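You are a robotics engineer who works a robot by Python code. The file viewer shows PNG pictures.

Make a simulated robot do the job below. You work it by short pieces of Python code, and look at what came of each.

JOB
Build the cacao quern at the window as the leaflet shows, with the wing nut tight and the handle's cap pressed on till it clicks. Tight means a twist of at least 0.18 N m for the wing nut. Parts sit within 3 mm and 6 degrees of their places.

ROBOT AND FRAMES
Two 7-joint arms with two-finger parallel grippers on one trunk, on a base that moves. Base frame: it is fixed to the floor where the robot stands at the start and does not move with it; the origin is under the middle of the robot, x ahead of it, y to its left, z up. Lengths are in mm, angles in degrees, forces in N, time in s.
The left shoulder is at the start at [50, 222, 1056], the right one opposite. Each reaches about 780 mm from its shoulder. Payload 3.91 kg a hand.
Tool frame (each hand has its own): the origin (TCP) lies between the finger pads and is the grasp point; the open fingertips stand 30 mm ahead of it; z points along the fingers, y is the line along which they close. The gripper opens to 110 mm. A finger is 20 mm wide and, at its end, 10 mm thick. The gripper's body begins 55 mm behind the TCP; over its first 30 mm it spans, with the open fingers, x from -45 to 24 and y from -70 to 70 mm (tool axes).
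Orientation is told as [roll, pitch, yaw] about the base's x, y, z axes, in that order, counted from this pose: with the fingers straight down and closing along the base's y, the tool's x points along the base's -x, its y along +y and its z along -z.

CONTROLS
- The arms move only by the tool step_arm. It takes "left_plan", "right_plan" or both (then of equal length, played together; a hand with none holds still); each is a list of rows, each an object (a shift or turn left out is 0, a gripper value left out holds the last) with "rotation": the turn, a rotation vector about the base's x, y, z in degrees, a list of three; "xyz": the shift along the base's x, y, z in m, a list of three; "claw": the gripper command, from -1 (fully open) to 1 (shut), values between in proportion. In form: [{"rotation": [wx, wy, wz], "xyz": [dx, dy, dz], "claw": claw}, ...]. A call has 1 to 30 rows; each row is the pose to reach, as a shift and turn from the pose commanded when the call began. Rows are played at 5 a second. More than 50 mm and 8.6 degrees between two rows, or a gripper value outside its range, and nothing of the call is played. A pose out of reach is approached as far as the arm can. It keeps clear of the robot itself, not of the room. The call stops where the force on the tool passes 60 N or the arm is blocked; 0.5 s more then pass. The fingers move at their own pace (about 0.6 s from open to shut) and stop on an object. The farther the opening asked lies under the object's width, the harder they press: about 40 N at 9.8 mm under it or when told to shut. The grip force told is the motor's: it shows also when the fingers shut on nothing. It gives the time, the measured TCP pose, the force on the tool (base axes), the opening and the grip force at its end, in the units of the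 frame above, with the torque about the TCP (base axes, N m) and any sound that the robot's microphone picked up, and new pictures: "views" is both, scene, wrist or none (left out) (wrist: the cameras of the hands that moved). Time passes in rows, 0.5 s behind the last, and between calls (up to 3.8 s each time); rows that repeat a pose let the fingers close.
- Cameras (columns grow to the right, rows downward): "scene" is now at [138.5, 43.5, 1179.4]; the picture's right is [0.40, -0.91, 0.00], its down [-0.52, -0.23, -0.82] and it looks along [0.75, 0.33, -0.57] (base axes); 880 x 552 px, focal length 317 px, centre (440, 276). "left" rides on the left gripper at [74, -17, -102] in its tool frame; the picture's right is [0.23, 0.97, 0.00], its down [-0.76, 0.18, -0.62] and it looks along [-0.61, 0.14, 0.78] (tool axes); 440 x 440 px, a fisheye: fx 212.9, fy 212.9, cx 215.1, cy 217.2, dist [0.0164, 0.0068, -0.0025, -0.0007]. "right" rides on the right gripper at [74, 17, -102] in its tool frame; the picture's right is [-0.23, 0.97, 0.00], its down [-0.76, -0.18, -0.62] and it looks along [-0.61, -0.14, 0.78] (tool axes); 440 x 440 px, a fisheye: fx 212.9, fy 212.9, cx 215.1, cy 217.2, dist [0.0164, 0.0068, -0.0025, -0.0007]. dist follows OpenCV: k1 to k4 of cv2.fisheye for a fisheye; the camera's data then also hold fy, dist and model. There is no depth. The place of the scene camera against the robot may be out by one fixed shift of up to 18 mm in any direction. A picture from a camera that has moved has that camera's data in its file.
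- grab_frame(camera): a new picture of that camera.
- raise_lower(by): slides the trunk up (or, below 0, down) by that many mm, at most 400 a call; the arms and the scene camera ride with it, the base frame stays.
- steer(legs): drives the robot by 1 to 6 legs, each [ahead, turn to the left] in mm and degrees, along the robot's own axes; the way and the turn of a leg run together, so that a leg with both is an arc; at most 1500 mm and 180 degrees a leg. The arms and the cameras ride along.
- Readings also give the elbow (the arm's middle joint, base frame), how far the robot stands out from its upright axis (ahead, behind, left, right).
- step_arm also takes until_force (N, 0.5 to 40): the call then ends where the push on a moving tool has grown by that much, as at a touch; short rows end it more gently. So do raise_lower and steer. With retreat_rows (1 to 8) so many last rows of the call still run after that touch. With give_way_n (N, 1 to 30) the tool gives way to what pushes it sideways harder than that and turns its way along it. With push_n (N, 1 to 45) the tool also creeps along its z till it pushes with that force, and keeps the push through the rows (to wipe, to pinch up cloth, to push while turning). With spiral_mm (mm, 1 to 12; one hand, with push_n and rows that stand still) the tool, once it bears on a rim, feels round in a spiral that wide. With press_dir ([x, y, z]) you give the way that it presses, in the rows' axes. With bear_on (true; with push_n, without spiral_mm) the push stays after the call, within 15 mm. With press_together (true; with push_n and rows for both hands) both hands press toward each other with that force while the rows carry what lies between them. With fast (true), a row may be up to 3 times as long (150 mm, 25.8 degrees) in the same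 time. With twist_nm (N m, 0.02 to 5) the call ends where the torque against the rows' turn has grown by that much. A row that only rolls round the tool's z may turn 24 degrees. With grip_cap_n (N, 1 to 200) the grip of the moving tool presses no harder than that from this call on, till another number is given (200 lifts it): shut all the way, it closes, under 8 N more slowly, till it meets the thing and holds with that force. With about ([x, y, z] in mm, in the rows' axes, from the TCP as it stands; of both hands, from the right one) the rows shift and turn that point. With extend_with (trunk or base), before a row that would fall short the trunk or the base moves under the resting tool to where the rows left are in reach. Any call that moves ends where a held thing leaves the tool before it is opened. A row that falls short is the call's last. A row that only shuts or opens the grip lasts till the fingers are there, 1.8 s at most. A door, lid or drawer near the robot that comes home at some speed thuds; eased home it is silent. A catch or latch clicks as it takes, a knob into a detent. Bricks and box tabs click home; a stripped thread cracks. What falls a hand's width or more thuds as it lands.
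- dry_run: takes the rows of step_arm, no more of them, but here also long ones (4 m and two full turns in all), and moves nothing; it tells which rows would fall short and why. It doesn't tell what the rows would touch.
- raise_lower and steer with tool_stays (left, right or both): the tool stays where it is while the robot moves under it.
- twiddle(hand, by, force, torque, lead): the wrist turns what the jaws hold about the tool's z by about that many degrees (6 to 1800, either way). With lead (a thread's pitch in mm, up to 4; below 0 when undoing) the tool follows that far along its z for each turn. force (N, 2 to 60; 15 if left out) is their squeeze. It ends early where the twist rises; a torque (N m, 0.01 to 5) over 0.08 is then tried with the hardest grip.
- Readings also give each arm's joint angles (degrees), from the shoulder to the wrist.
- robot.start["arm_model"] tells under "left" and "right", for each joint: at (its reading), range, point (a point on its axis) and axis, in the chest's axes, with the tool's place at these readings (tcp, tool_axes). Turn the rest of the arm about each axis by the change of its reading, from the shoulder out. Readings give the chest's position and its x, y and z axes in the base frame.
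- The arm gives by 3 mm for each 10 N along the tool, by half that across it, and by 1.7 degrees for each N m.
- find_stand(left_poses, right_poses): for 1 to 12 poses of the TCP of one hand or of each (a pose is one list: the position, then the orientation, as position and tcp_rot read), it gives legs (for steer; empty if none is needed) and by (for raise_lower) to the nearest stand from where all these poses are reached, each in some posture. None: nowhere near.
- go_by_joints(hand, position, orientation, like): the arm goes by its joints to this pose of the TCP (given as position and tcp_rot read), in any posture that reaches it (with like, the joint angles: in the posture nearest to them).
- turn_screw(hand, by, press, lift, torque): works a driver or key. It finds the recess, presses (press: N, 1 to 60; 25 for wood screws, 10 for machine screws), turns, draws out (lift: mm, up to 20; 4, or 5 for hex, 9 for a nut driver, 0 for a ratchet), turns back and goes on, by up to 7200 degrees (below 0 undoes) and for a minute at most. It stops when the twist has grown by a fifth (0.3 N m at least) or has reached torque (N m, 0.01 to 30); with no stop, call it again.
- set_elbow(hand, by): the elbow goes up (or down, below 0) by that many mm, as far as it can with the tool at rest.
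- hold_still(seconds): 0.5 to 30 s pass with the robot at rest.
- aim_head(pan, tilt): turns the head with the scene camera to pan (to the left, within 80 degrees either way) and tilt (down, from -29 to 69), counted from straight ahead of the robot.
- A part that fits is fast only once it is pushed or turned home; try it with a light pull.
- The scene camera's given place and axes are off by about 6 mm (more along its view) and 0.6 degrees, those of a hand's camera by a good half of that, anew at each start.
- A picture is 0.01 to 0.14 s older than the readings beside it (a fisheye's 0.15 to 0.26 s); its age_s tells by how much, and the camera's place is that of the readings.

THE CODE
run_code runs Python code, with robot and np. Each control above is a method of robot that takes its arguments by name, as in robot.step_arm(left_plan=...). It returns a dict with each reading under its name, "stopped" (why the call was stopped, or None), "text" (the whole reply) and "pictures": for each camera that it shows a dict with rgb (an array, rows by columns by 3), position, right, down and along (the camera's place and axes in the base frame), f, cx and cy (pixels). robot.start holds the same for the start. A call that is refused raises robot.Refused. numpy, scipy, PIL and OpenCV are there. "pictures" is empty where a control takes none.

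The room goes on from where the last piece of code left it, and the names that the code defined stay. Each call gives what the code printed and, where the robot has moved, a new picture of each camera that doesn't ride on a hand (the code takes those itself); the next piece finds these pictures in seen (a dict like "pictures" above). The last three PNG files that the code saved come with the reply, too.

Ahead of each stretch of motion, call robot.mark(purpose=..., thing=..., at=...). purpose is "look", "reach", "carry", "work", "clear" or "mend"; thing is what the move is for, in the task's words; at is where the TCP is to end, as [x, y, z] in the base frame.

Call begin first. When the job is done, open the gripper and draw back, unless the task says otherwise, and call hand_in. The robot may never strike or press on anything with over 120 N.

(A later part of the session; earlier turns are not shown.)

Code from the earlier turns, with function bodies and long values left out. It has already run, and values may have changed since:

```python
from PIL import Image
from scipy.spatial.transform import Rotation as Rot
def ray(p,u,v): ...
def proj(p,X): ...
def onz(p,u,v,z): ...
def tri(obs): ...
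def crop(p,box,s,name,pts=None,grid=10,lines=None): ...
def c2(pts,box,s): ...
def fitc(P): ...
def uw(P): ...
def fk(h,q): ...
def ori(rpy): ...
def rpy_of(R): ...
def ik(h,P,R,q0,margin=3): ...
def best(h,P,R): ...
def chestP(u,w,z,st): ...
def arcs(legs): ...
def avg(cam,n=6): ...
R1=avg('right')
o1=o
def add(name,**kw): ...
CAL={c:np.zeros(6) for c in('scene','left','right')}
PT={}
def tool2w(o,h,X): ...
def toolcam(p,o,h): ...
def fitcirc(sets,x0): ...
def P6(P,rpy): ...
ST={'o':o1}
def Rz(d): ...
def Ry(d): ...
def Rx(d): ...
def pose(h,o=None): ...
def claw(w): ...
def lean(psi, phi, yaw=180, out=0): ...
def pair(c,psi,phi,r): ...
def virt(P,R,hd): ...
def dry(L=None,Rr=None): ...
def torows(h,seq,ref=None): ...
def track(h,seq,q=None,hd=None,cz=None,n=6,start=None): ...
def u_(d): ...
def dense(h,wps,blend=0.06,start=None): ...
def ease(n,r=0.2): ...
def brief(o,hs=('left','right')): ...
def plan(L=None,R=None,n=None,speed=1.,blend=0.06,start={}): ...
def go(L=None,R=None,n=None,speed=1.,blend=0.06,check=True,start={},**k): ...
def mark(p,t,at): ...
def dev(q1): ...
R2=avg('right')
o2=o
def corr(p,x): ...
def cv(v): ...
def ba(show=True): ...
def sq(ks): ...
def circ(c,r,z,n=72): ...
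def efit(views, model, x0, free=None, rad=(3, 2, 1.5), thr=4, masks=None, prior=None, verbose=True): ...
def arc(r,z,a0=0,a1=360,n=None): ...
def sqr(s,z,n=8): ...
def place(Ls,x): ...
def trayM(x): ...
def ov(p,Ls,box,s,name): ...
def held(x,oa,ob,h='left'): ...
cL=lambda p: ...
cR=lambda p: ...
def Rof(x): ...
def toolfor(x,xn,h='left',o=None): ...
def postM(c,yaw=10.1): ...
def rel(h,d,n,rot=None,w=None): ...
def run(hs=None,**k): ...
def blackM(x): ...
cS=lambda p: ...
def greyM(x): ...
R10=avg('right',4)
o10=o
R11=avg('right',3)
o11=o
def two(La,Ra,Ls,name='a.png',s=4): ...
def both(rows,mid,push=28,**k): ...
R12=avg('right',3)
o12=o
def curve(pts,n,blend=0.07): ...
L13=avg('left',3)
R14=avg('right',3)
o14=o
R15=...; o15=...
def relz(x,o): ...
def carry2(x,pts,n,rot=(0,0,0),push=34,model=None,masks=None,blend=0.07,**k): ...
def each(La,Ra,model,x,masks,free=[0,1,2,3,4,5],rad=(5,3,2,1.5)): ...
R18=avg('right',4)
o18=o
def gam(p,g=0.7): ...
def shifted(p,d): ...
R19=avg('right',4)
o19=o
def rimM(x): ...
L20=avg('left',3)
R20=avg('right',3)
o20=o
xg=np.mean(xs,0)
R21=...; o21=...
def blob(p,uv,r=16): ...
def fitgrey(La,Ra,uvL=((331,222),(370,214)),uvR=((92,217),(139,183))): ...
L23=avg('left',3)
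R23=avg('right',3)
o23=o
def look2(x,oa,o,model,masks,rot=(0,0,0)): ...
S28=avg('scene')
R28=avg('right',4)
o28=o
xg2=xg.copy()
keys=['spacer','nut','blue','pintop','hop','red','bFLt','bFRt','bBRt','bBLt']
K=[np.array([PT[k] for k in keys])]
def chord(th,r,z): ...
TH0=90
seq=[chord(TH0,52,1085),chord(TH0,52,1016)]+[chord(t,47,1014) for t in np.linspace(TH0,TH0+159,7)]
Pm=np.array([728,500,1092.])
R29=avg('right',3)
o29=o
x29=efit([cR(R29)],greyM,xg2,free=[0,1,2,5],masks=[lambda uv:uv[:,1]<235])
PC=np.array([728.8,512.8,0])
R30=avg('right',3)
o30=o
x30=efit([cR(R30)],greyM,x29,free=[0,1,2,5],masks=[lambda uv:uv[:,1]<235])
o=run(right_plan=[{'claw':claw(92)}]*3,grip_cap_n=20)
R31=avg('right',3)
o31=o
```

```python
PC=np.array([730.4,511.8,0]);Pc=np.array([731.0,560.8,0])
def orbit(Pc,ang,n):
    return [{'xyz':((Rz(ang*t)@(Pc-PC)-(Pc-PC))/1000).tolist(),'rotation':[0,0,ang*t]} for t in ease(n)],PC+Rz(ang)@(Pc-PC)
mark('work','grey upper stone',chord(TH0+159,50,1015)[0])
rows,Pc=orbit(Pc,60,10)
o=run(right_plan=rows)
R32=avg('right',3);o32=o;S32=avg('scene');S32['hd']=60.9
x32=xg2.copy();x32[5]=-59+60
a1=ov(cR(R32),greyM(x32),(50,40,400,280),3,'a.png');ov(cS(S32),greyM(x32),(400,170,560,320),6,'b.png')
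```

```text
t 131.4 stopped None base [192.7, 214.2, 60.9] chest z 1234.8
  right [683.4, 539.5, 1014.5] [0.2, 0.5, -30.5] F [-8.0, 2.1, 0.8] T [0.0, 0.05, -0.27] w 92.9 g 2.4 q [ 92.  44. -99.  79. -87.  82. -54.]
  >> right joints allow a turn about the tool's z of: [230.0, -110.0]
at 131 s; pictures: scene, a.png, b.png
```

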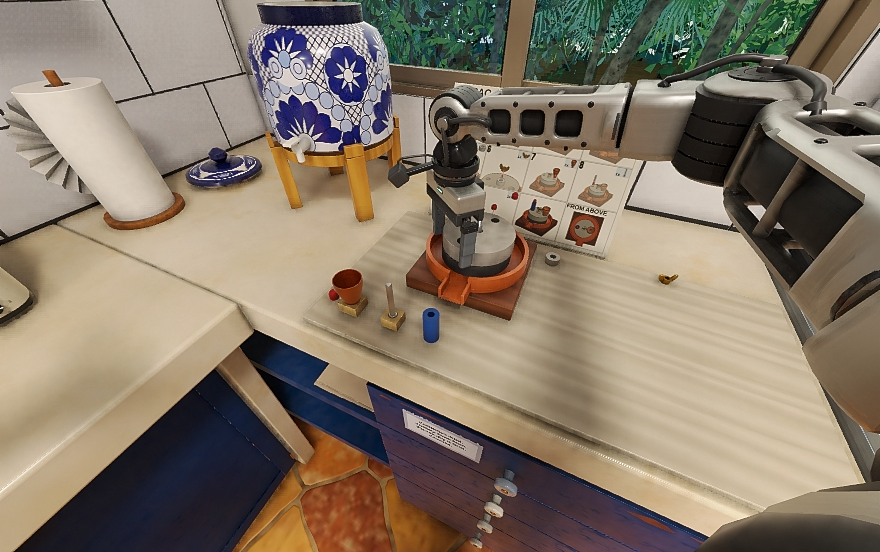

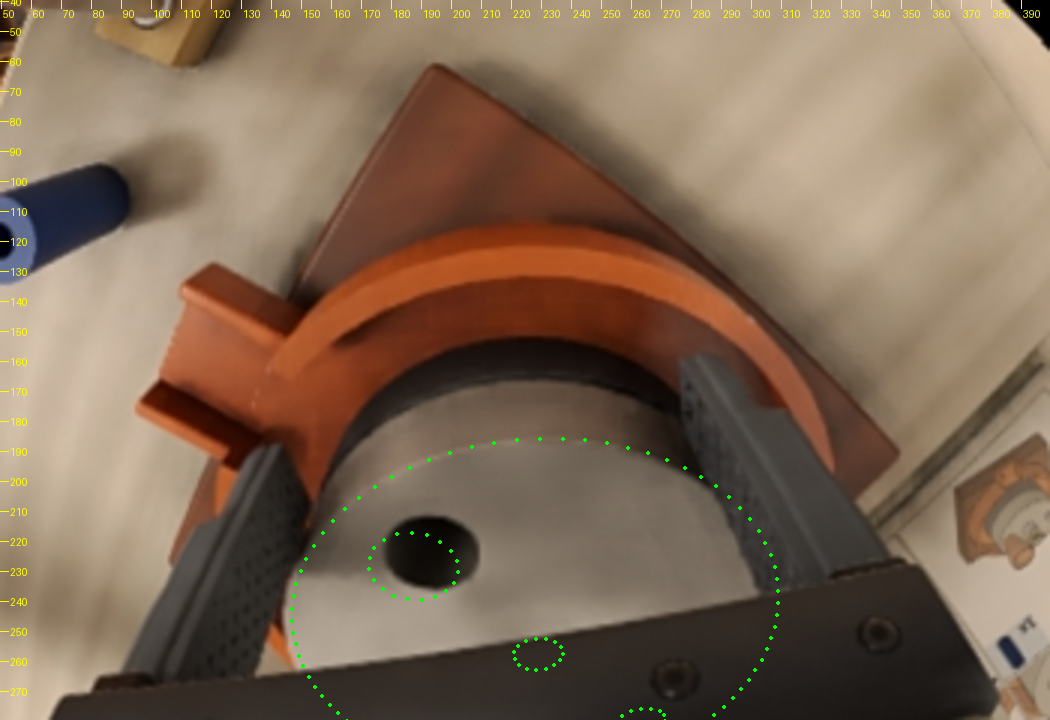

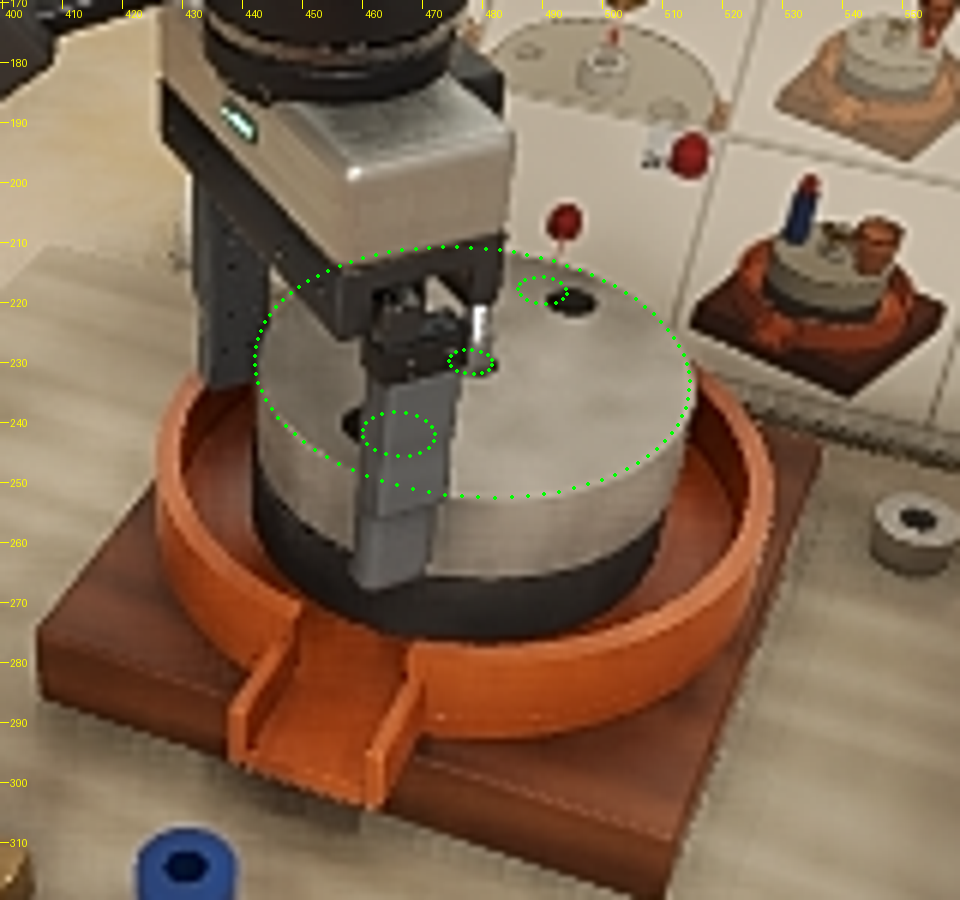

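```python
x32[5]=-8;x32=efit([cS(S32),cR(R32)],greyM,x32,free=[0,1,5],rad=(3,2,1.5),masks=[lambda uv:uv[:,0]>478,lambda uv:uv[:,1]<240])
rows,Pc=orbit(Pc,100,16)
for r_ in rows: r_['claw']=claw(87)
o=run(right_plan=[{'claw':claw(87)}]+rows)
R33=avg('right',3);o33=o;S33=avg('scene');S33['hd']=60.9
x33=x32.copy();x33[5]+=97
a1=ov(cR(R33),greyM(x33),(50,40,400,280),3,'a.png');ov(cS(S33),greyM(x33),(400,170,560,320),6,'b.png')
```

```text
fit [ 729.    511.06 1006.      0.      0.     -9.9    64.37    6.38   10.32   42.84    7.62   46.91] n [66, 45] mad 0.26
t 135.4 stopped None base [192.8, 214.3, 60.9] chest z 1234.6
  right [710.6, 458.3, 1013.2] [0.3, 0.8, 69.4] F [-5.4, -15.1, 0.5] T [0.01, 0.15, -0.17] w 88.7 g 6.6 q [  92.   59.  -99.   92.  -89.   84. -156.]
  >> right joints allow a turn about the tool's z of: [330.0, -10.0]
at 135 s; pictures: scene, a.png, b.png
```

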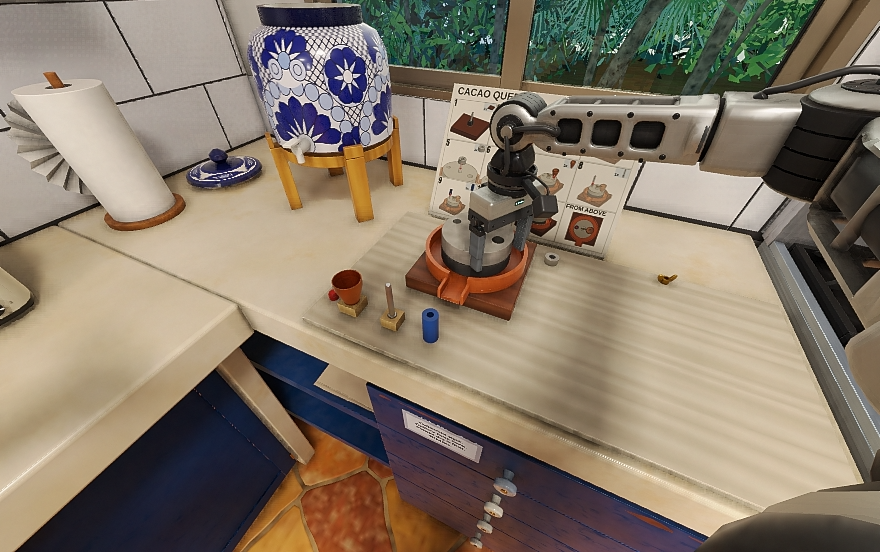

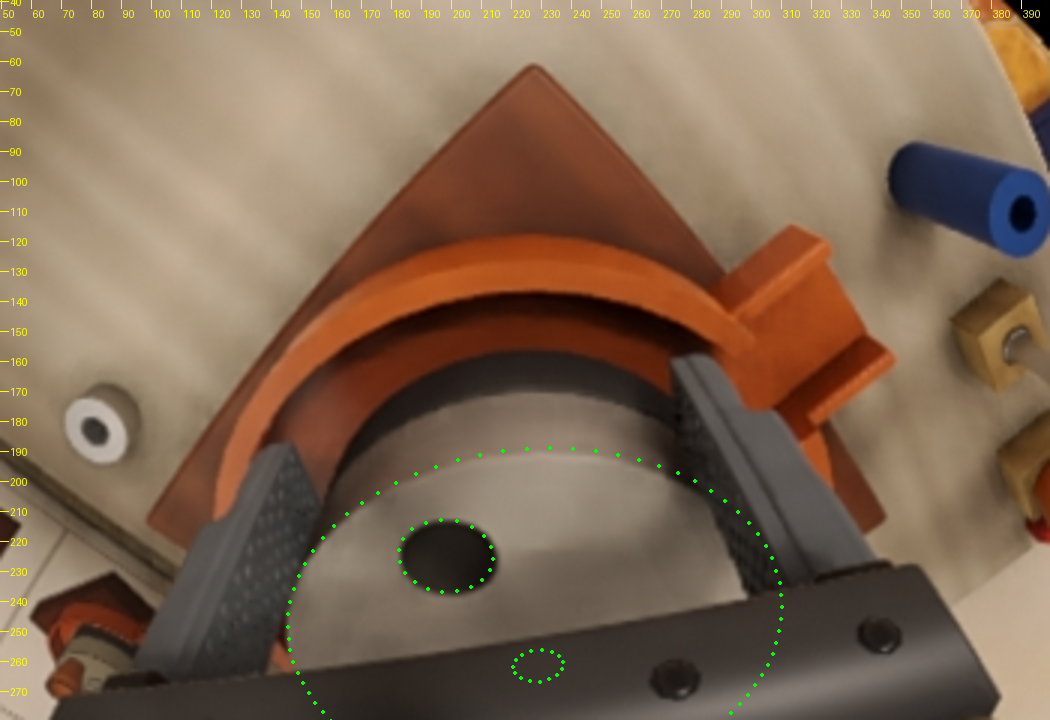

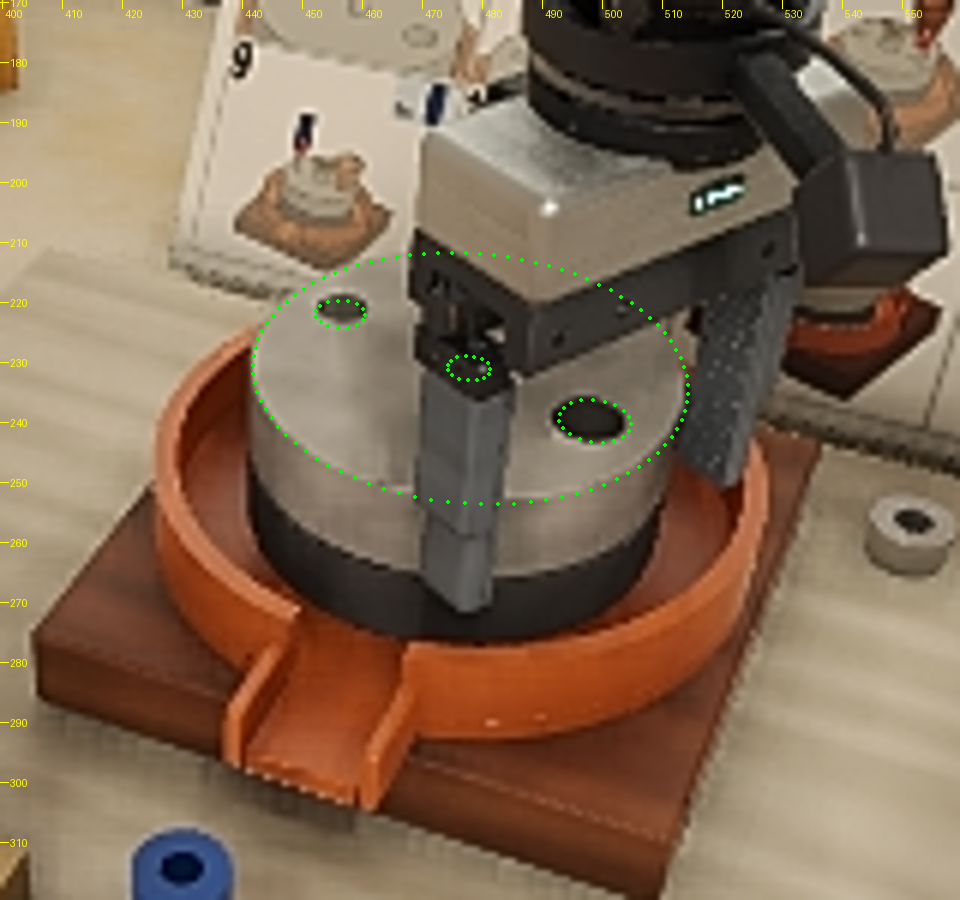

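```python
x33=efit([cS(S33),cR(R33)],greyM,x33,free=[0,1,5],rad=(2,1.5),masks=[lambda uv:(uv[:,0]<467)|((uv[:,0]>488)&(uv[:,1]>233)),lambda uv:uv[:,1]<240])
ang=float(min(12.5,100.1-x33[5]+0.5));rows,Pc=orbit(Pc,ang,4);print(ang,robot.dry_run(right_plan=rows)['text'])
o=run(right_plan=rows)
R34=avg('right',3);o34=o;x34=x33.copy();x34[5]+=ang
x34=efit([cR(R34)],greyM,x34,free=[0,1,5],rad=(3,2,1.5),masks=[lambda uv:uv[:,1]<240])
```

```text
fit [ 729.82  511.87 1006.      0.      0.     85.32   64.37    6.38   10.32   42.84    7.62   46.91] n [87, 44] mad 0.34
12.5 every row is in reach
t 136.5 stopped None base [192.8, 214.2, 60.9] chest z 1234.6
  right [722.6, 455.5, 1014.7] [0.2, 1.0, 81.9] F [-3.4, -17.1, 1.8] T [-0.05, 0.14, -0.23] w 88.3 g 5.7 q [  92.   59.  -98.   90.  -89.   84. -171.]
  >> right joints allow a turn about the tool's z of: [340.0, 0.0]
fit [ 730.85  512.61 1006.      0.      0.     96.9    64.37    6.38   10.32   42.84    7.62   46.91] n [45] mad 0.22
at 137 s; pictures: scene
```

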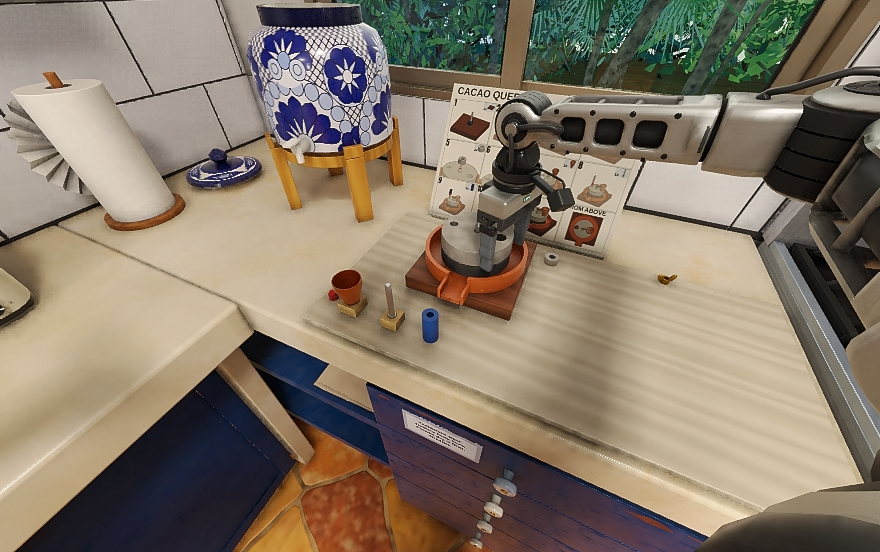

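```python
S34=avg('scene',8);S34['hd']=60.9
def baseM(x): return place(sqr(x[6],0,n=24),x)
xb=efit([cR(R34)],baseM,[730,511.8,942,0,0,10.1,199],free=[0,1,5],rad=(3,2,1.5),masks=[lambda uv:uv[:,1]<235])
xb2=efit([cS(S34)],baseM,[730,511.8,942,0,0,10.1,199],free=[0,1,5],rad=(2,1.5))
xs_=efit([cS(S34)],greyM,x34,free=[0,1,5],rad=(2,1.5),masks=[lambda uv:(uv[:,0]<472)|((uv[:,0]>495)&(uv[:,1]>233))])
ov(cR(R34),greyM(x34)+baseM(xb),(50,40,400,280),3,'a.png');ov(cS(S34),greyM(xs_)+baseM(xb2),(400,190,560,320),8,'b.png')
```

```text
fit [730.45 511.61 942.     0.     0.    10.83 199.  ] n [34] mad 0.18
fit [729.08 510.97 942.     0.     0.    10.11 199.  ] n [69] mad 0.22
fit [ 729.86  512.59 1006.      0.      0.     96.84   64.37    6.38   10.32   42.84    7.62   46.91] n [81] mad 0.19
at 137 s; pictures: a.png, b.png
```

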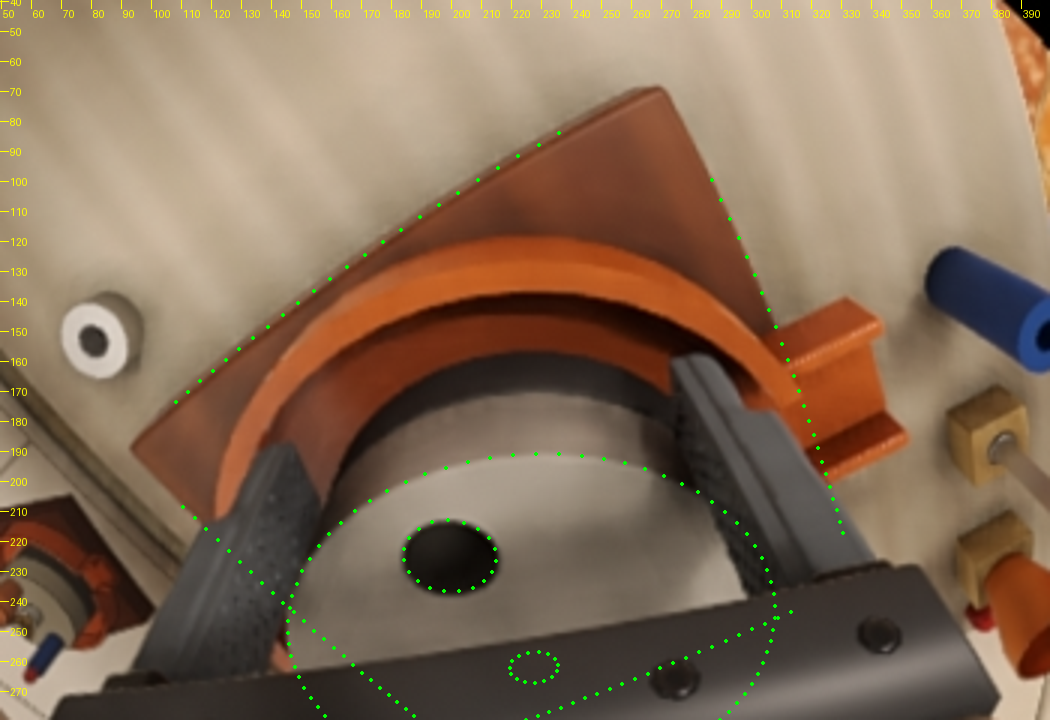

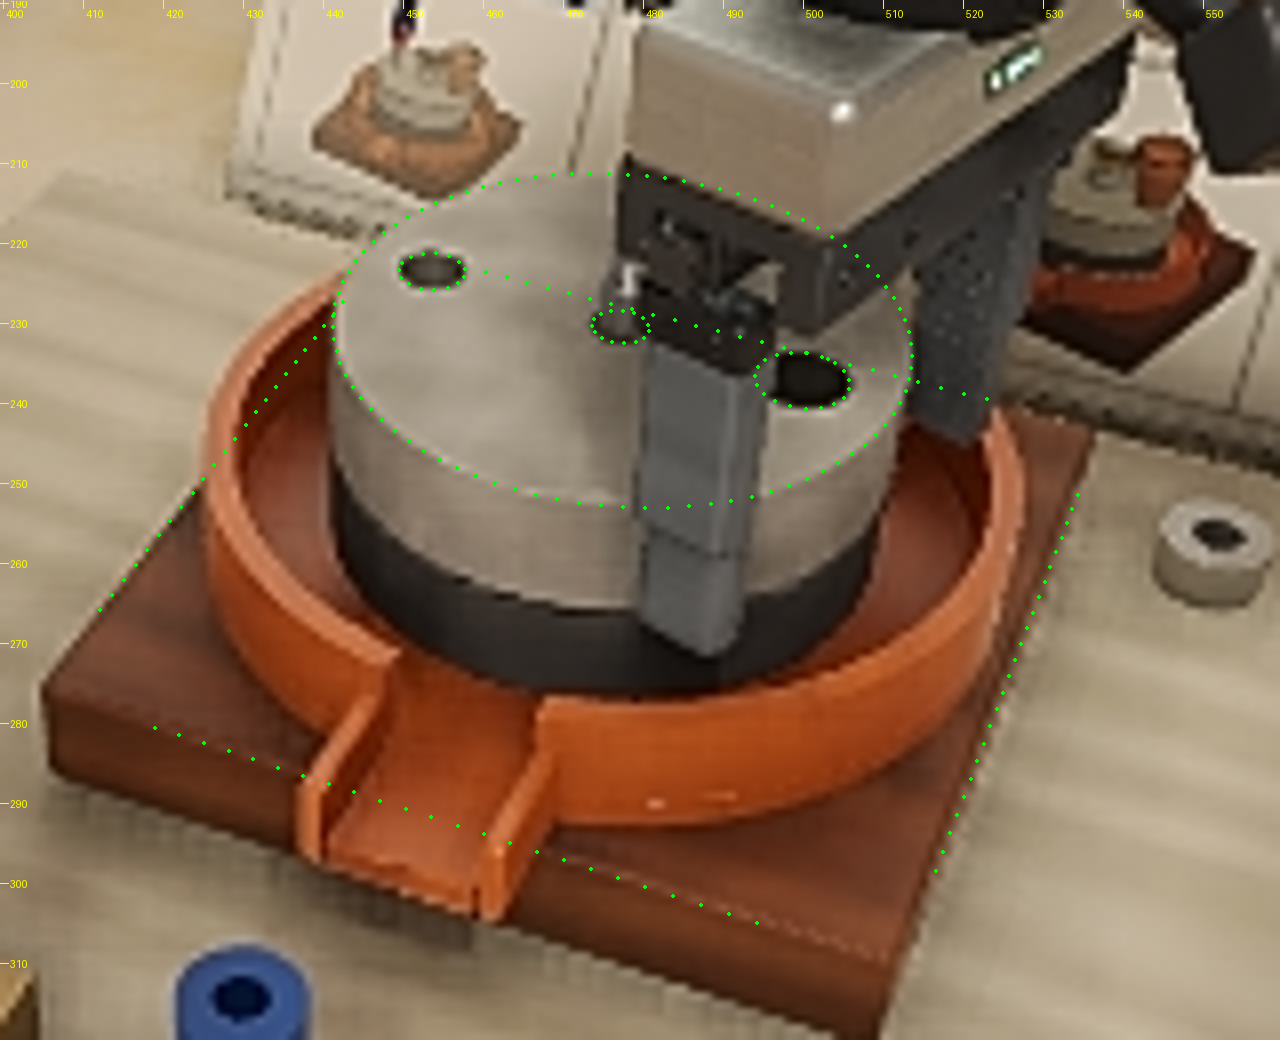

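```python
def orow(ang,w): return {'xyz':((Rz(ang)@(Pc-PC)-(Pc-PC))/1000).tolist(),'rotation':[0,0,ang],'claw':claw(w)}
rows=[orow(0,110),orow(-2,110),orow(-8,110),orow(-8,110),orow(-8,88),orow(-8,88),orow(-6,88),orow(-3.7,88)]
o=run(right_plan=rows);Pc=PC+Rz(-3.7)@(Pc-PC)
S35=avg('scene',6);S35['hd']=60.9;R35=avg('right',3)
xs_[5]=100;x35=efit([cS(S35)],greyM,xs_,free=[0,1,5],rad=(2,1.5),masks=[lambda uv:(uv[:,0]<470)|((uv[:,0]>495)&(uv[:,1]>233))])
x35r=efit([cR(R35)],greyM,x35,free=[0,1,5],rad=(3,2,1.5),masks=[lambda uv:uv[:,1]<240])
```

```text
t 140.5 stopped None base [192.7, 214.2, 60.9] chest z 1234.6
  right [717.6, 455.4, 1013.1] [0.3, 0.8, 78.1] F [-4.1, -13.5, 0.5] T [-0.06, -0.08, -0.27] w 89.9 g 7.6 q [  91.   59.  -98.   90.  -89.   84. -166.]
  >> right joints allow a turn about the tool's z of: [340.0, 0.0]
fit [ 730.21  512.75 1006.      0.      0.     99.02   64.37    6.38   10.32   42.84    7.62   46.91] n [83] mad 0.2
fit [ 732.15  512.47 1006.      0.      0.     99.86   64.37    6.38   10.32   42.84    7.62   46.91] n [46] mad 0.24
at 140 s; pictures: scene
```

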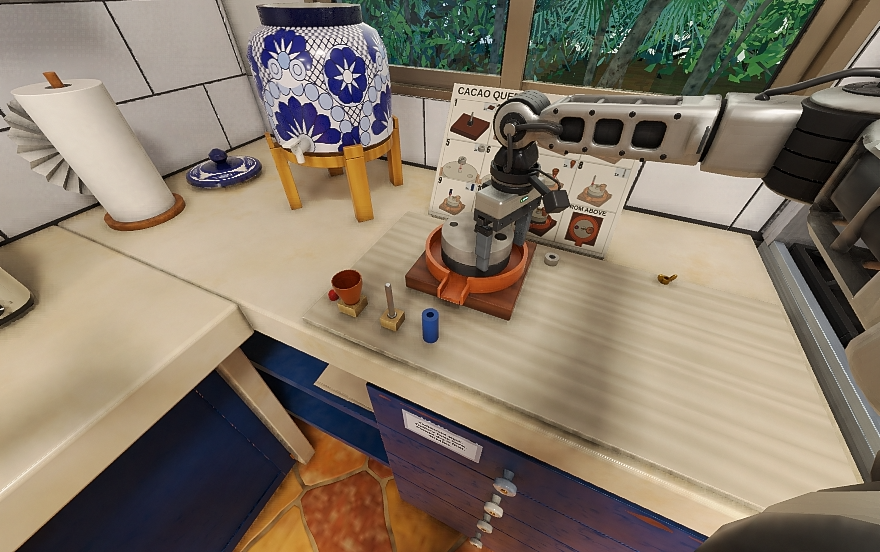

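```python
def spM(x): return place([arc(x[6],0,n=24),arc(x[7],0,n=16)],x)
sp0=[844.3,394.8,925,0,0,0,14,6]
xsp=efit([cR(R19),cR(R28),cR(R33),cR(R34),cR(R35),cR(R18),cL(L13),cS(S28)],spM,sp0,free=[0,1,2,6,7],rad=(3,2,1.5))
for p in(R19,R28,R33,R34,R35): efit([cR(p)],spM,xsp,free=[0,1],rad=(3,2,1.5))
mark('clear','grey upper stone',pose('right')[0]+[0,-10,55])
o=run(right_plan=[{'claw':-1},{'claw':-1,'xyz':[-0.001,-0.005,0.004]},{'xyz':[0.002,-0.012,0.022]}],grip_cap_n=200);ST['w_right']=110
Psp=np.array([xsp[0],xsp[1],946.]);Rsp=ori([0,0,55])
mark('reach','spacer',Psp)
P,R=pose('right')
o=go(R=[(P+[10,-15,25],R,100),(Psp+[-20,0,95],Rsp,45),(Psp+[0,0,38],Rsp,40)],speed=0.6,blend=0.08)
R36=avg('right',3);o36=o
x36=efit([cR(R36)],spM,xsp,free=[0,1],rad=(4,3,2,1.5))
ov(cR(R36),spM(x36),(120,80,320,260),5,'a.png')
```

```text
fit [843.59 397.07 927.58   0.     0.     0.    13.82   6.12] n [40, 40, 40, 40, 8, 34, 39, 22] mad 0.47
fit [843.58 396.98 927.58   0.     0.     0.    13.82   6.12] n [40] mad 0.01
fit [842.93 396.14 927.58   0.     0.     0.    13.82   6.12] n [40] mad 0.24
fit [843.93 397.76 927.58   0.     0.     0.    13.82   6.12] n [40] mad 0.02
fit [844.18 396.16 927.58   0.     0.     0.    13.82   6.12] n [40] mad 0.12
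fit [847.58 397.93 927.58   0.     0.     0.    13.82   6.12] n [40] mad 0.05
t 142.7 stopped None base [192.7, 214.3, 60.9] chest z 1237.1
  right [720.9, 451.2, 1037.8] [0.3, 0.1, 78.8] F [0.0, -0.6, 0.5] T [-0.01, 0.01, -0.01] w 109.6 g 0.0 q [  93.   61.  -96.   92.  -88.   87. -167.]
  >> right joints allow a turn about the tool's z of: [340.0, 0.0]
t 145.3 stopped None base [192.7, 214.3, 60.9] chest z 1237.1
  right [843.1, 397.3, 982.1] [0.3, 0.3, 55.1] F [-0.5, 0.9, 0.3] T [-0.02, -0.01, 0.02] w 40.5 g 0.1 q [  85.   64.  -96.   70.  -88.   80. -169.]
  >> right joints allow a turn about the tool's z of: [340.0, 0.0]
fit [845.2  393.12 927.58   0.     0.     0.    13.82   6.12] n [40] mad 0.29
at 145 s; pictures: scene, a.png
```

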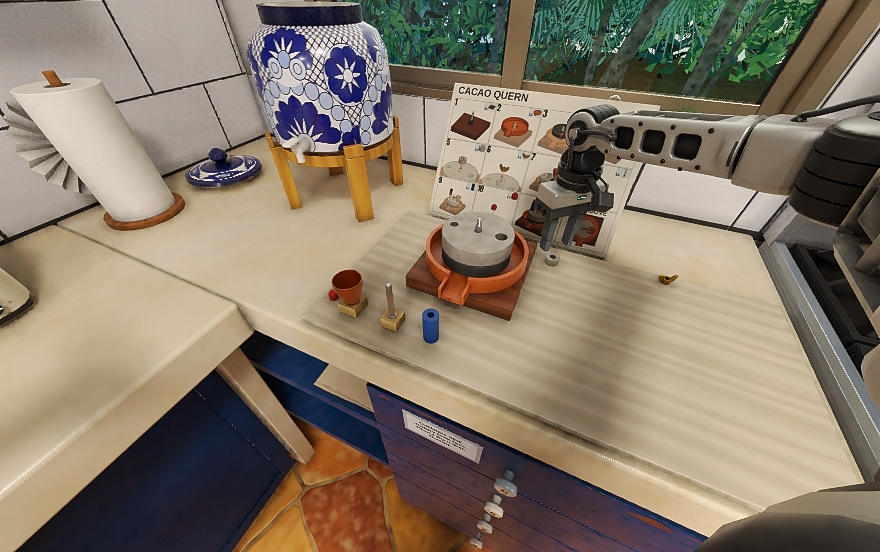

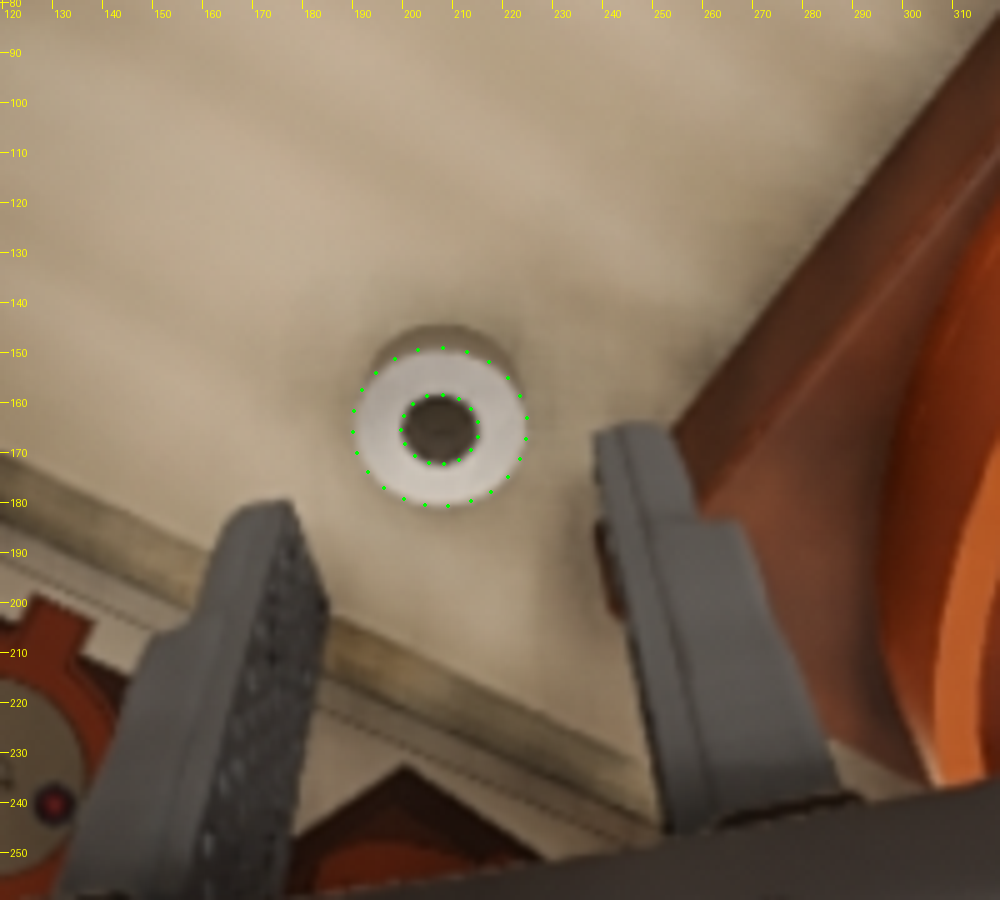

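```python
for i in range(4):
    p=robot.grab_frame(camera='right')['pictures']['right'];x=efit([cR(p)],spM,x36,free=[0,1],rad=(4,3,2,1.5),verbose=False)
    print(p['position'],p['age_s'],toolcam(p,o36,'right')['position'].round(1),x[:2].round(1),proj(cR(p),x[:3]).round(2))
print(R36['position'],proj(cR(R36),x36[:3]).round(2))
for p,oo in((R1,o1),(R2,o2),(R10,o10),(R11,o11),(R12,o12),(R14,o14),(R15,o15),(R18,o18),(R19,o19),(R20,o20),(R21,o21),(R23,o23),(R28,o28),(R29,o29),(R30,o30),(R31,o31),(R32,o32),(R33,o33),(R34,o34)):
    t=toolcam(p,oo,'right');print(t['position'].round(1),t['along'].round(3))
```

```text
[ 789.8  347.1 1084.6] 0.186 [  72.2   15.5 -102. ] [845.2 393.1] [[207.51 165.57]]
[ 789.8  347.1 1084.6] 0.186 [  72.2   15.5 -102. ] [845.2 393.1] [[207.54 165.57]]
[ 789.8  347.1 1084.6] 0.186 [  72.2   15.5 -102. ] [845.2 393.1] [[207.54 165.55]]
[ 789.8  347.1 1084.6] 0.186 [  72.2   15.5 -102. ] [845.2 393.1] [[207.56 165.55]]
[ 789.8  347.1 1084.6] [[207.54 165.58]]
[  73.    18.2 -102.2] [-0.606 -0.141  0.783]
[  74.1   16.3 -100.9] [-0.606 -0.139  0.783]
[  74.5   16.1 -101.6] [-0.607 -0.14   0.782]
[  74.9   17.  -101.5] [-0.605 -0.141  0.783]
[  74.6   17.  -103.4] [-0.607 -0.142  0.782]
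[  73.6   16.7 -100.9] [-0.607 -0.143  0.782]
[  74.5   17.2 -101.2] [-0.608 -0.142  0.781]
[  73.6   15.9 -102.9] [-0.606 -0.144  0.782]
[  75.    15.5 -102.2] [-0.606 -0.143  0.783]
[  73.    16.4 -102.5] [-0.606 -0.142  0.783]
[  74.4   17.6 -100.9] [-0.608 -0.141  0.781]
[  74.7   17.9 -102. ] [-0.606 -0.14   0.783]
[  73.5   15.9 -102.5] [-0.605 -0.141  0.784]
[  76.3   17.  -101.9] [-0.606 -0.141  0.783]
[  74.1   17.  -101.3] [-0.606 -0.14   0.783]
[  74.6   15.9 -101. ] [-0.606 -0.143  0.783]
[  75.1   17.  -103.2] [-0.608 -0.142  0.781]
[  73.1   17.7 -101. ] [-0.608 -0.141  0.781]
[  73.2   18.  -101.2] [-0.607 -0.142  0.782]
at 145 s; pictures: none, as the robot has not moved
```

```python
prs=[(R1,o1),(R2,o2),(R10,o10),(R11,o11),(R12,o12),(R14,o14),(R15,o15),(R18,o18),(R19,o19),(R20,o20),(R21,o21),(R23,o23),(R28,o28),(R29,o29),(R30,o30),(R31,o31),(R32,o32),(R33,o33),(R34,o34)]
TN={k:np.mean([toolcam(p,oo,'right')[k] for p,oo in prs],0) for k in('position','right','down','along')};print(TN)
def Bm(p):
    B=np.array([p['right'],p['down'],p['along']]).T;U,_,W=np.linalg.svd(B);return U@W
def snap(o=None,n=3):
    # right camera picture, placed by the mean of the TCP reading and the camera's own reading
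    o=o or ST['o'];p=avg('right',n);P,R=pose('right',o)
    Rc=Bm(p)@Bm(TN).T;Rm=Rot.from_matrix([R,Rc]).mean().as_matrix();Pm=(P+np.array(p['position'])-Rc@TN['position'])/2
    q=dict(p);q['position']=Pm+Rm@TN['position'];q['right'],q['down'],q['along']=(Rm@Bm(TN)).T;q['P']=Pm;q['R']=Rm
    return cR(q)
def intool(p,X): return (p['R'].T@(np.array(X[:3])-p['P'])).round(2)
def mv(p,Pt,Rt=None,via=[],n=None,w=None,speed=0.5,blend=0.06,**k):
    st={'right':(p['P'],p['R'])}
    return go(R=list(via)+[(np.array(Pt,float),p['R'] if Rt is None else Rt,w)],n=n,speed=speed,blend=blend,start=st,**k)
p=snap();x=efit([p],spM,x36,free=[0,1],rad=(4,3,2,1.5));print(p['P'],intool(p,x))
Pg=np.array([x[0],x[1],946.5])+p['R']@[0,0.8,0]
o=mv(p,Pg,ori([0,0,55]),n=6)
o=run(right_plan=[{'claw':claw(30)},{'claw':claw(22)},{'claw':claw(22)}])
p37=snap();x37=efit([p37],spM,x,free=[0,1],rad=(4,3,2,1.5));print(intool(p37,x37));x37=efit([p37],spM,x37,free=[0,1,2],rad=(2,1.5));print(intool(p37,x37))
ov(p37,spM(x37),(150,120,290,260),6,'a.png')
```

```text
{'position': array([  74.19242683,   16.85661957, -101.79027914]), 'right': array([-0.22723282,  0.97383262,  0.00009122]), 'down': array([-0.76191253, -0.1777177 , -0.62280074]), 'along': array([-0.60652413, -0.14157577,  0.78235804])}
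fit [843.76 392.46 927.58   0.     0.     0.    13.82   6.12] n [40] mad 0.48
[844.34330664 397.84270869 982.34122014] [ 4.54 -2.84 54.76]
t 146.8 stopped None base [192.7, 214.3, 60.9] chest z 1237.6
  right [843.5, 393.1, 947.4] [0.0, -0.3, 55.1] F [-1.2, 0.5, 1.2] T [-0.02, 0.0, 0.01] w 40.5 g 0.0 q [  83.   64.  -99.   69.  -87.   74. -169.]
  >> right joints allow a turn about the tool's z of: [340.0, 0.0]
t 147.8 stopped None base [192.7, 214.3, 60.9] chest z 1237.6
  right [843.4, 393.1, 947.3] [-0.3, 0.0, 54.7] F [0.0, -0.2, 0.4] T [-0.03, -0.03, -0.03] w 27.0 g 21.4 q [  83.   64.  -99.   69.  -88.   74. -169.]
  >> right joints allow a turn about the tool's z of: [340.0, 0.0]
fit [843.7  393.17 927.58   0.     0.     0.    13.82   6.12] n [39] mad 0.03
[ 0.41 -0.73 19.83]
fit [844.18 393.6  926.58   0.     0.     0.    13.82   6.12] n [39] mad 0.2
[-0.21 -0.87 20.84]
at 148 s; pictures: scene, a.png
```

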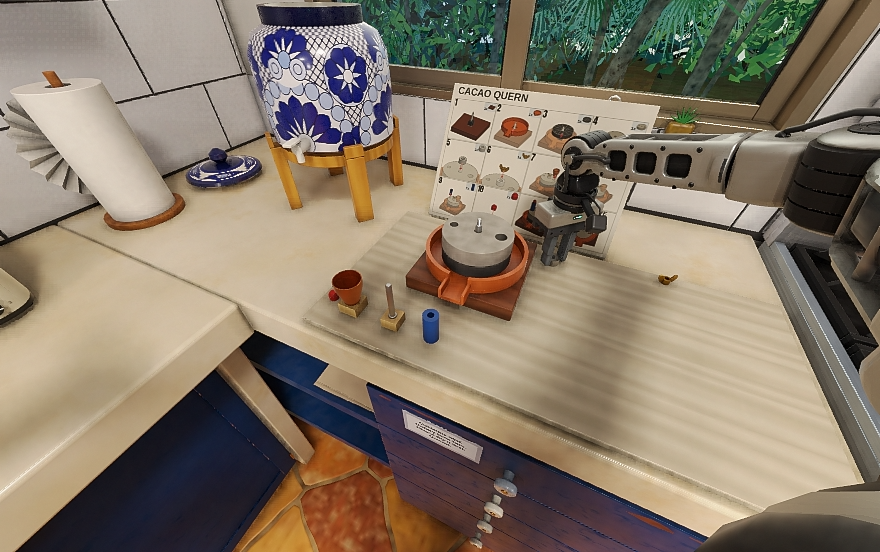

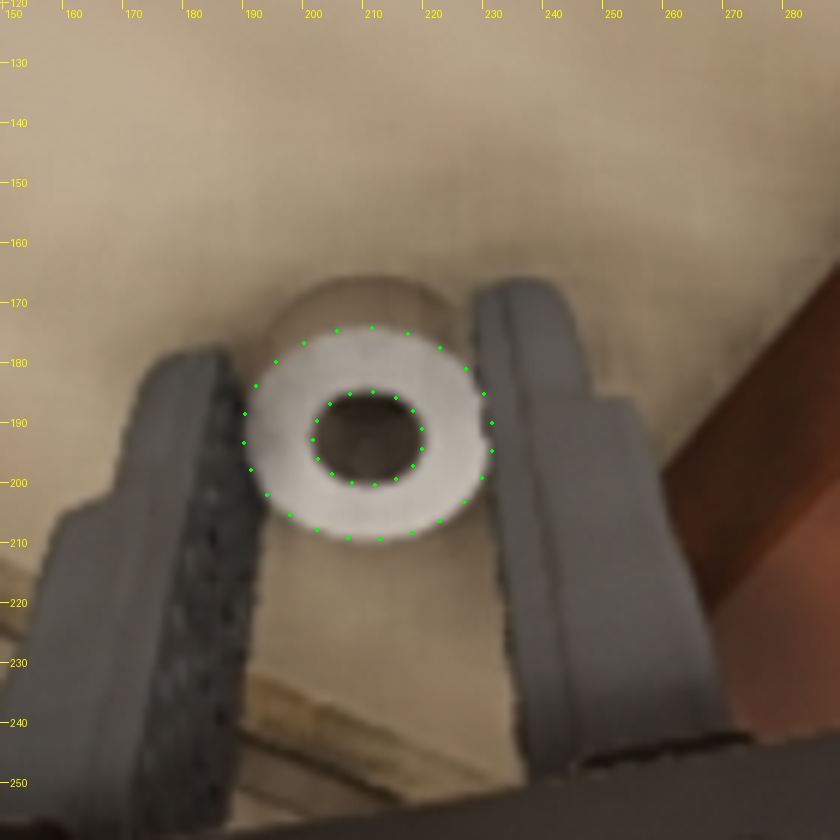

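```python
CAL['right']=CAL['right']+np.r_[Bm(TN).T@[0,0.8,0],0,0,0];ST['w_right']=22
mark('carry','spacer',[730.4,512,1040])
P=p37['P'];R=ori([0,0,55])
o=mv(p37,[730.4,512,1074],ori([0,0,50]),via=[(P+[0,-2,60],R),(P+[-25,22,135],R),(np.array([738,504,1085.]),ori([0,0,50]))],speed=0.6,blend=0.05)
p38=snap();xsp2=xsp.copy();xsp2[:3]=p38['P']+p38['R']@[0,0,20.4]
xsp2=efit([p38],spM,xsp2,free=[0,1,2],rad=(3,2,1.5));print(intool(p38,xsp2))
xr=efit([p38],greyM,x35,free=[0,1,2,5],rad=(4,3,2,1.5),masks=[lambda uv:(uv[:,1]<165)|(uv[:,0]<150)|(uv[:,0]>270)])
ov(p38,spM(xsp2)+greyM(xr)+[arc(4,1031.5,n=12)+np.r_[xr[:2],0]],(120,80,300,260),6,'a.png')
```

```text
t 150.8 stopped None base [192.7, 214.3, 60.9] chest z 1240.7
  right [730.5, 510.4, 1073.2] [0.3, 0.0, 50.2] F [0.0, -0.1, -0.9] T [-0.03, -0.02, -0.03] w 27.0 g 21.8 q [  95.   50.  -93.   77.  -87.   91. -142.]
  >> right joints allow a turn about the tool's z of: [310.0, -30.0]
fit [ 729.96  511.6  1052.56    0.      0.      0.     13.82    6.12] n [39] mad 0.24
[-0.43 -0.13 21.18]
fit [ 728.26  513.47 1005.82    0.      0.     99.69   64.37    6.38   10.32   42.84    7.62   46.91] n [84] mad 0.23
at 151 s; pictures: scene, a.png
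```

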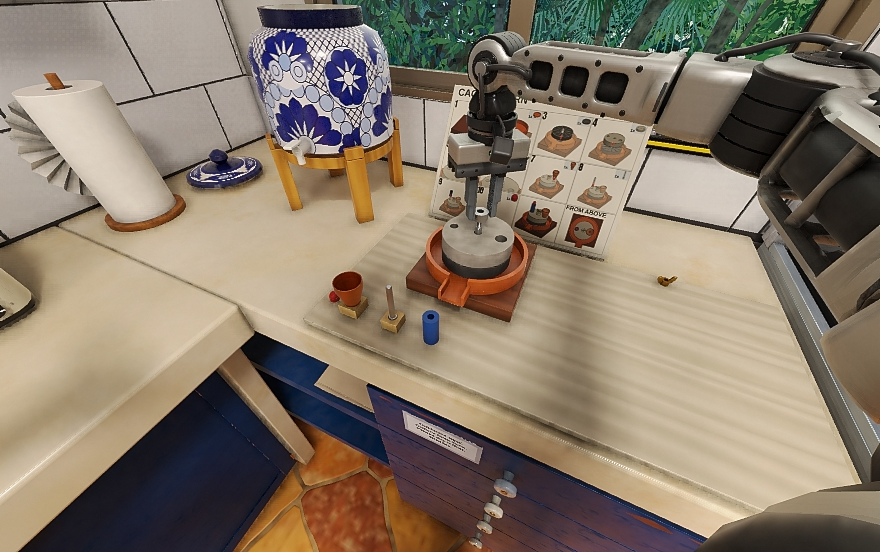

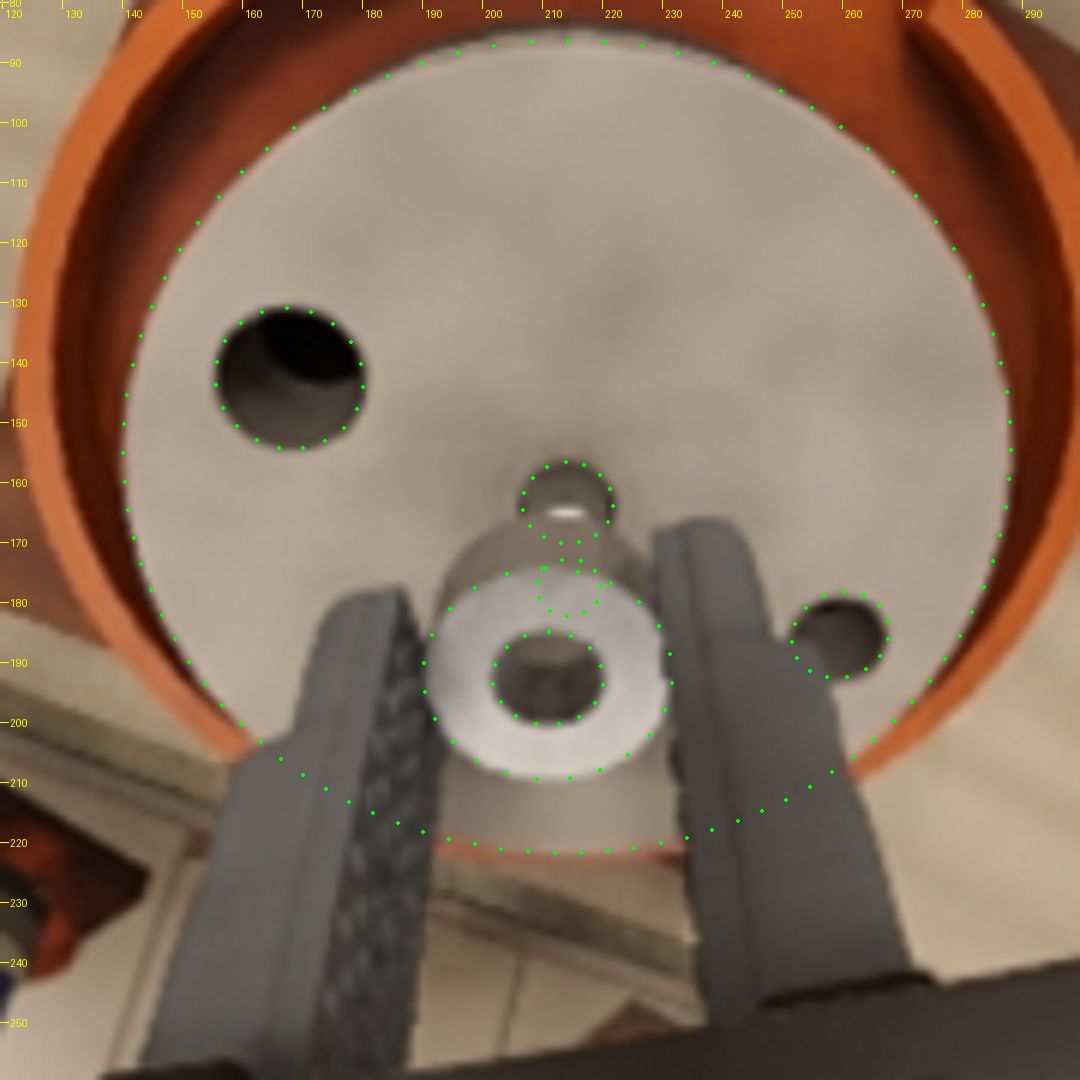

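```python
d=xr[:2]-xsp2[:2]+[0.1,-0.1]
rows=[{'xyz':[d[0]/1000,d[1]/1000,-z/1000]} for z in(1,4,8,12,16,20,24,28,31,34,37)]
o=run(right_plan=rows,until_force=6)
p39=snap();ov(p39,spM(np.r_[p39['P']+p39['R']@[-0.4,0,21],xsp2[3:]])+greyM(xr),(120,120,300,260),6,'a.png');print(p39['P'])
```

```text
t 153.5 stopped stopped in row 11 (right hand): the force on the tool changed by as much as was asked; the commanded pose now lies on the row's line, as far along as the tool got base [192.7, 214.3, 60.9] chest z 1240.1
  right [728.7, 511.3, 1043.3] [-0.2, 0.1, 50.1] F [-1.4, -3.2, 1.5] T [-0.06, 0.02, 0.03] w 27.0 g 21.1 q [  92.   49.  -94.   77.  -88.   88. -142.]
  >> right joints allow a turn about the tool's z of: [310.0, -30.0]
  >> stopped in row 11 (right hand): the force on the tool changed by as much as was asked; the commanded pose now lies on the row's line, as far along as the tool got
[ 728.21549057  511.42186493 1043.45790063]
at 153 s; pictures: scene, a.png
```

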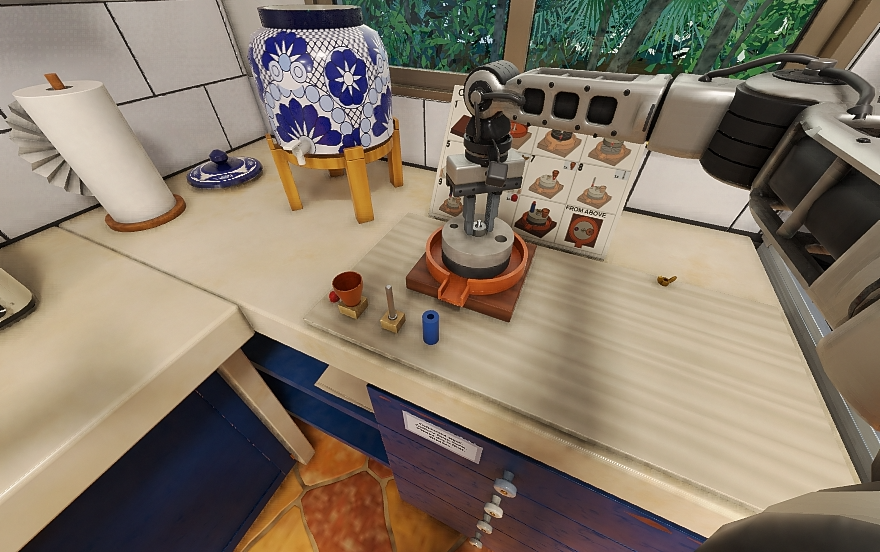

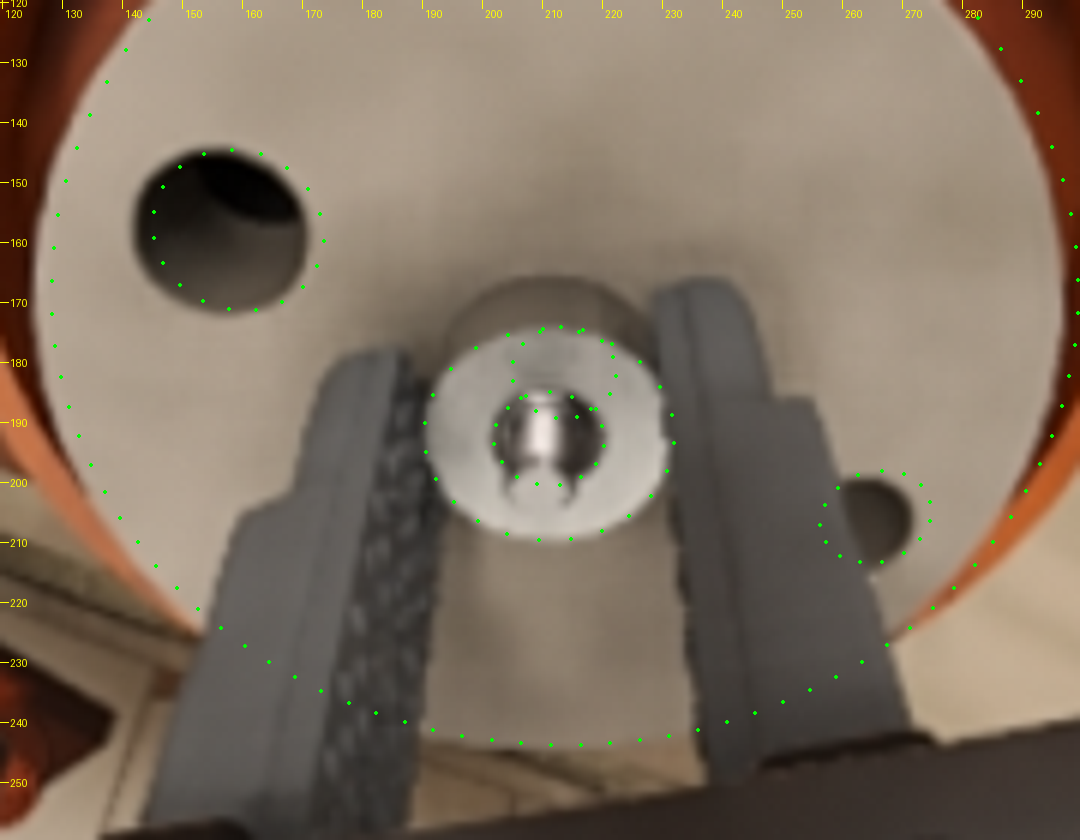

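```python
def near(p,X,r,s,pts=None):
    u,v=proj(p,X)[0].round().astype(int);box=(u-r,v-r,u+r,v+r);return crop(p,box,s,None,pts=pts,grid=10),box
NV=[cR(R20),cR(R21),cL(L20),cS(S28),cR(R2),cL(ST['L'])]
NV[5]=cL(L23)
ims=[near(p,PT['nut'],22,12) for p in NV];print([b for _,b in ims])
Image.fromarray(np.vstack([np.hstack([np.array(i[0]) for i in ims[:3]]),np.hstack([np.array(i[0]) for i in ims[3:]])])).save('a.png');NB=[b for _,b in ims]
```

```text
[(np.int64(27), np.int64(140), np.int64(71), np.int64(184)), (np.int64(16), np.int64(139), np.int64(60), np.int64(183)), (np.int64(182), np.int64(76), np.int64(226), np.int64(120)), (np.int64(646), np.int64(255), np.int64(690), np.int64(299)), (np.int64(70), np.int64(41), np.int64(114), np.int64(85)), (np.int64(347), np.int64(115), np.int64(391), np.int64(159))]
at 153 s; pictures: a.png
```

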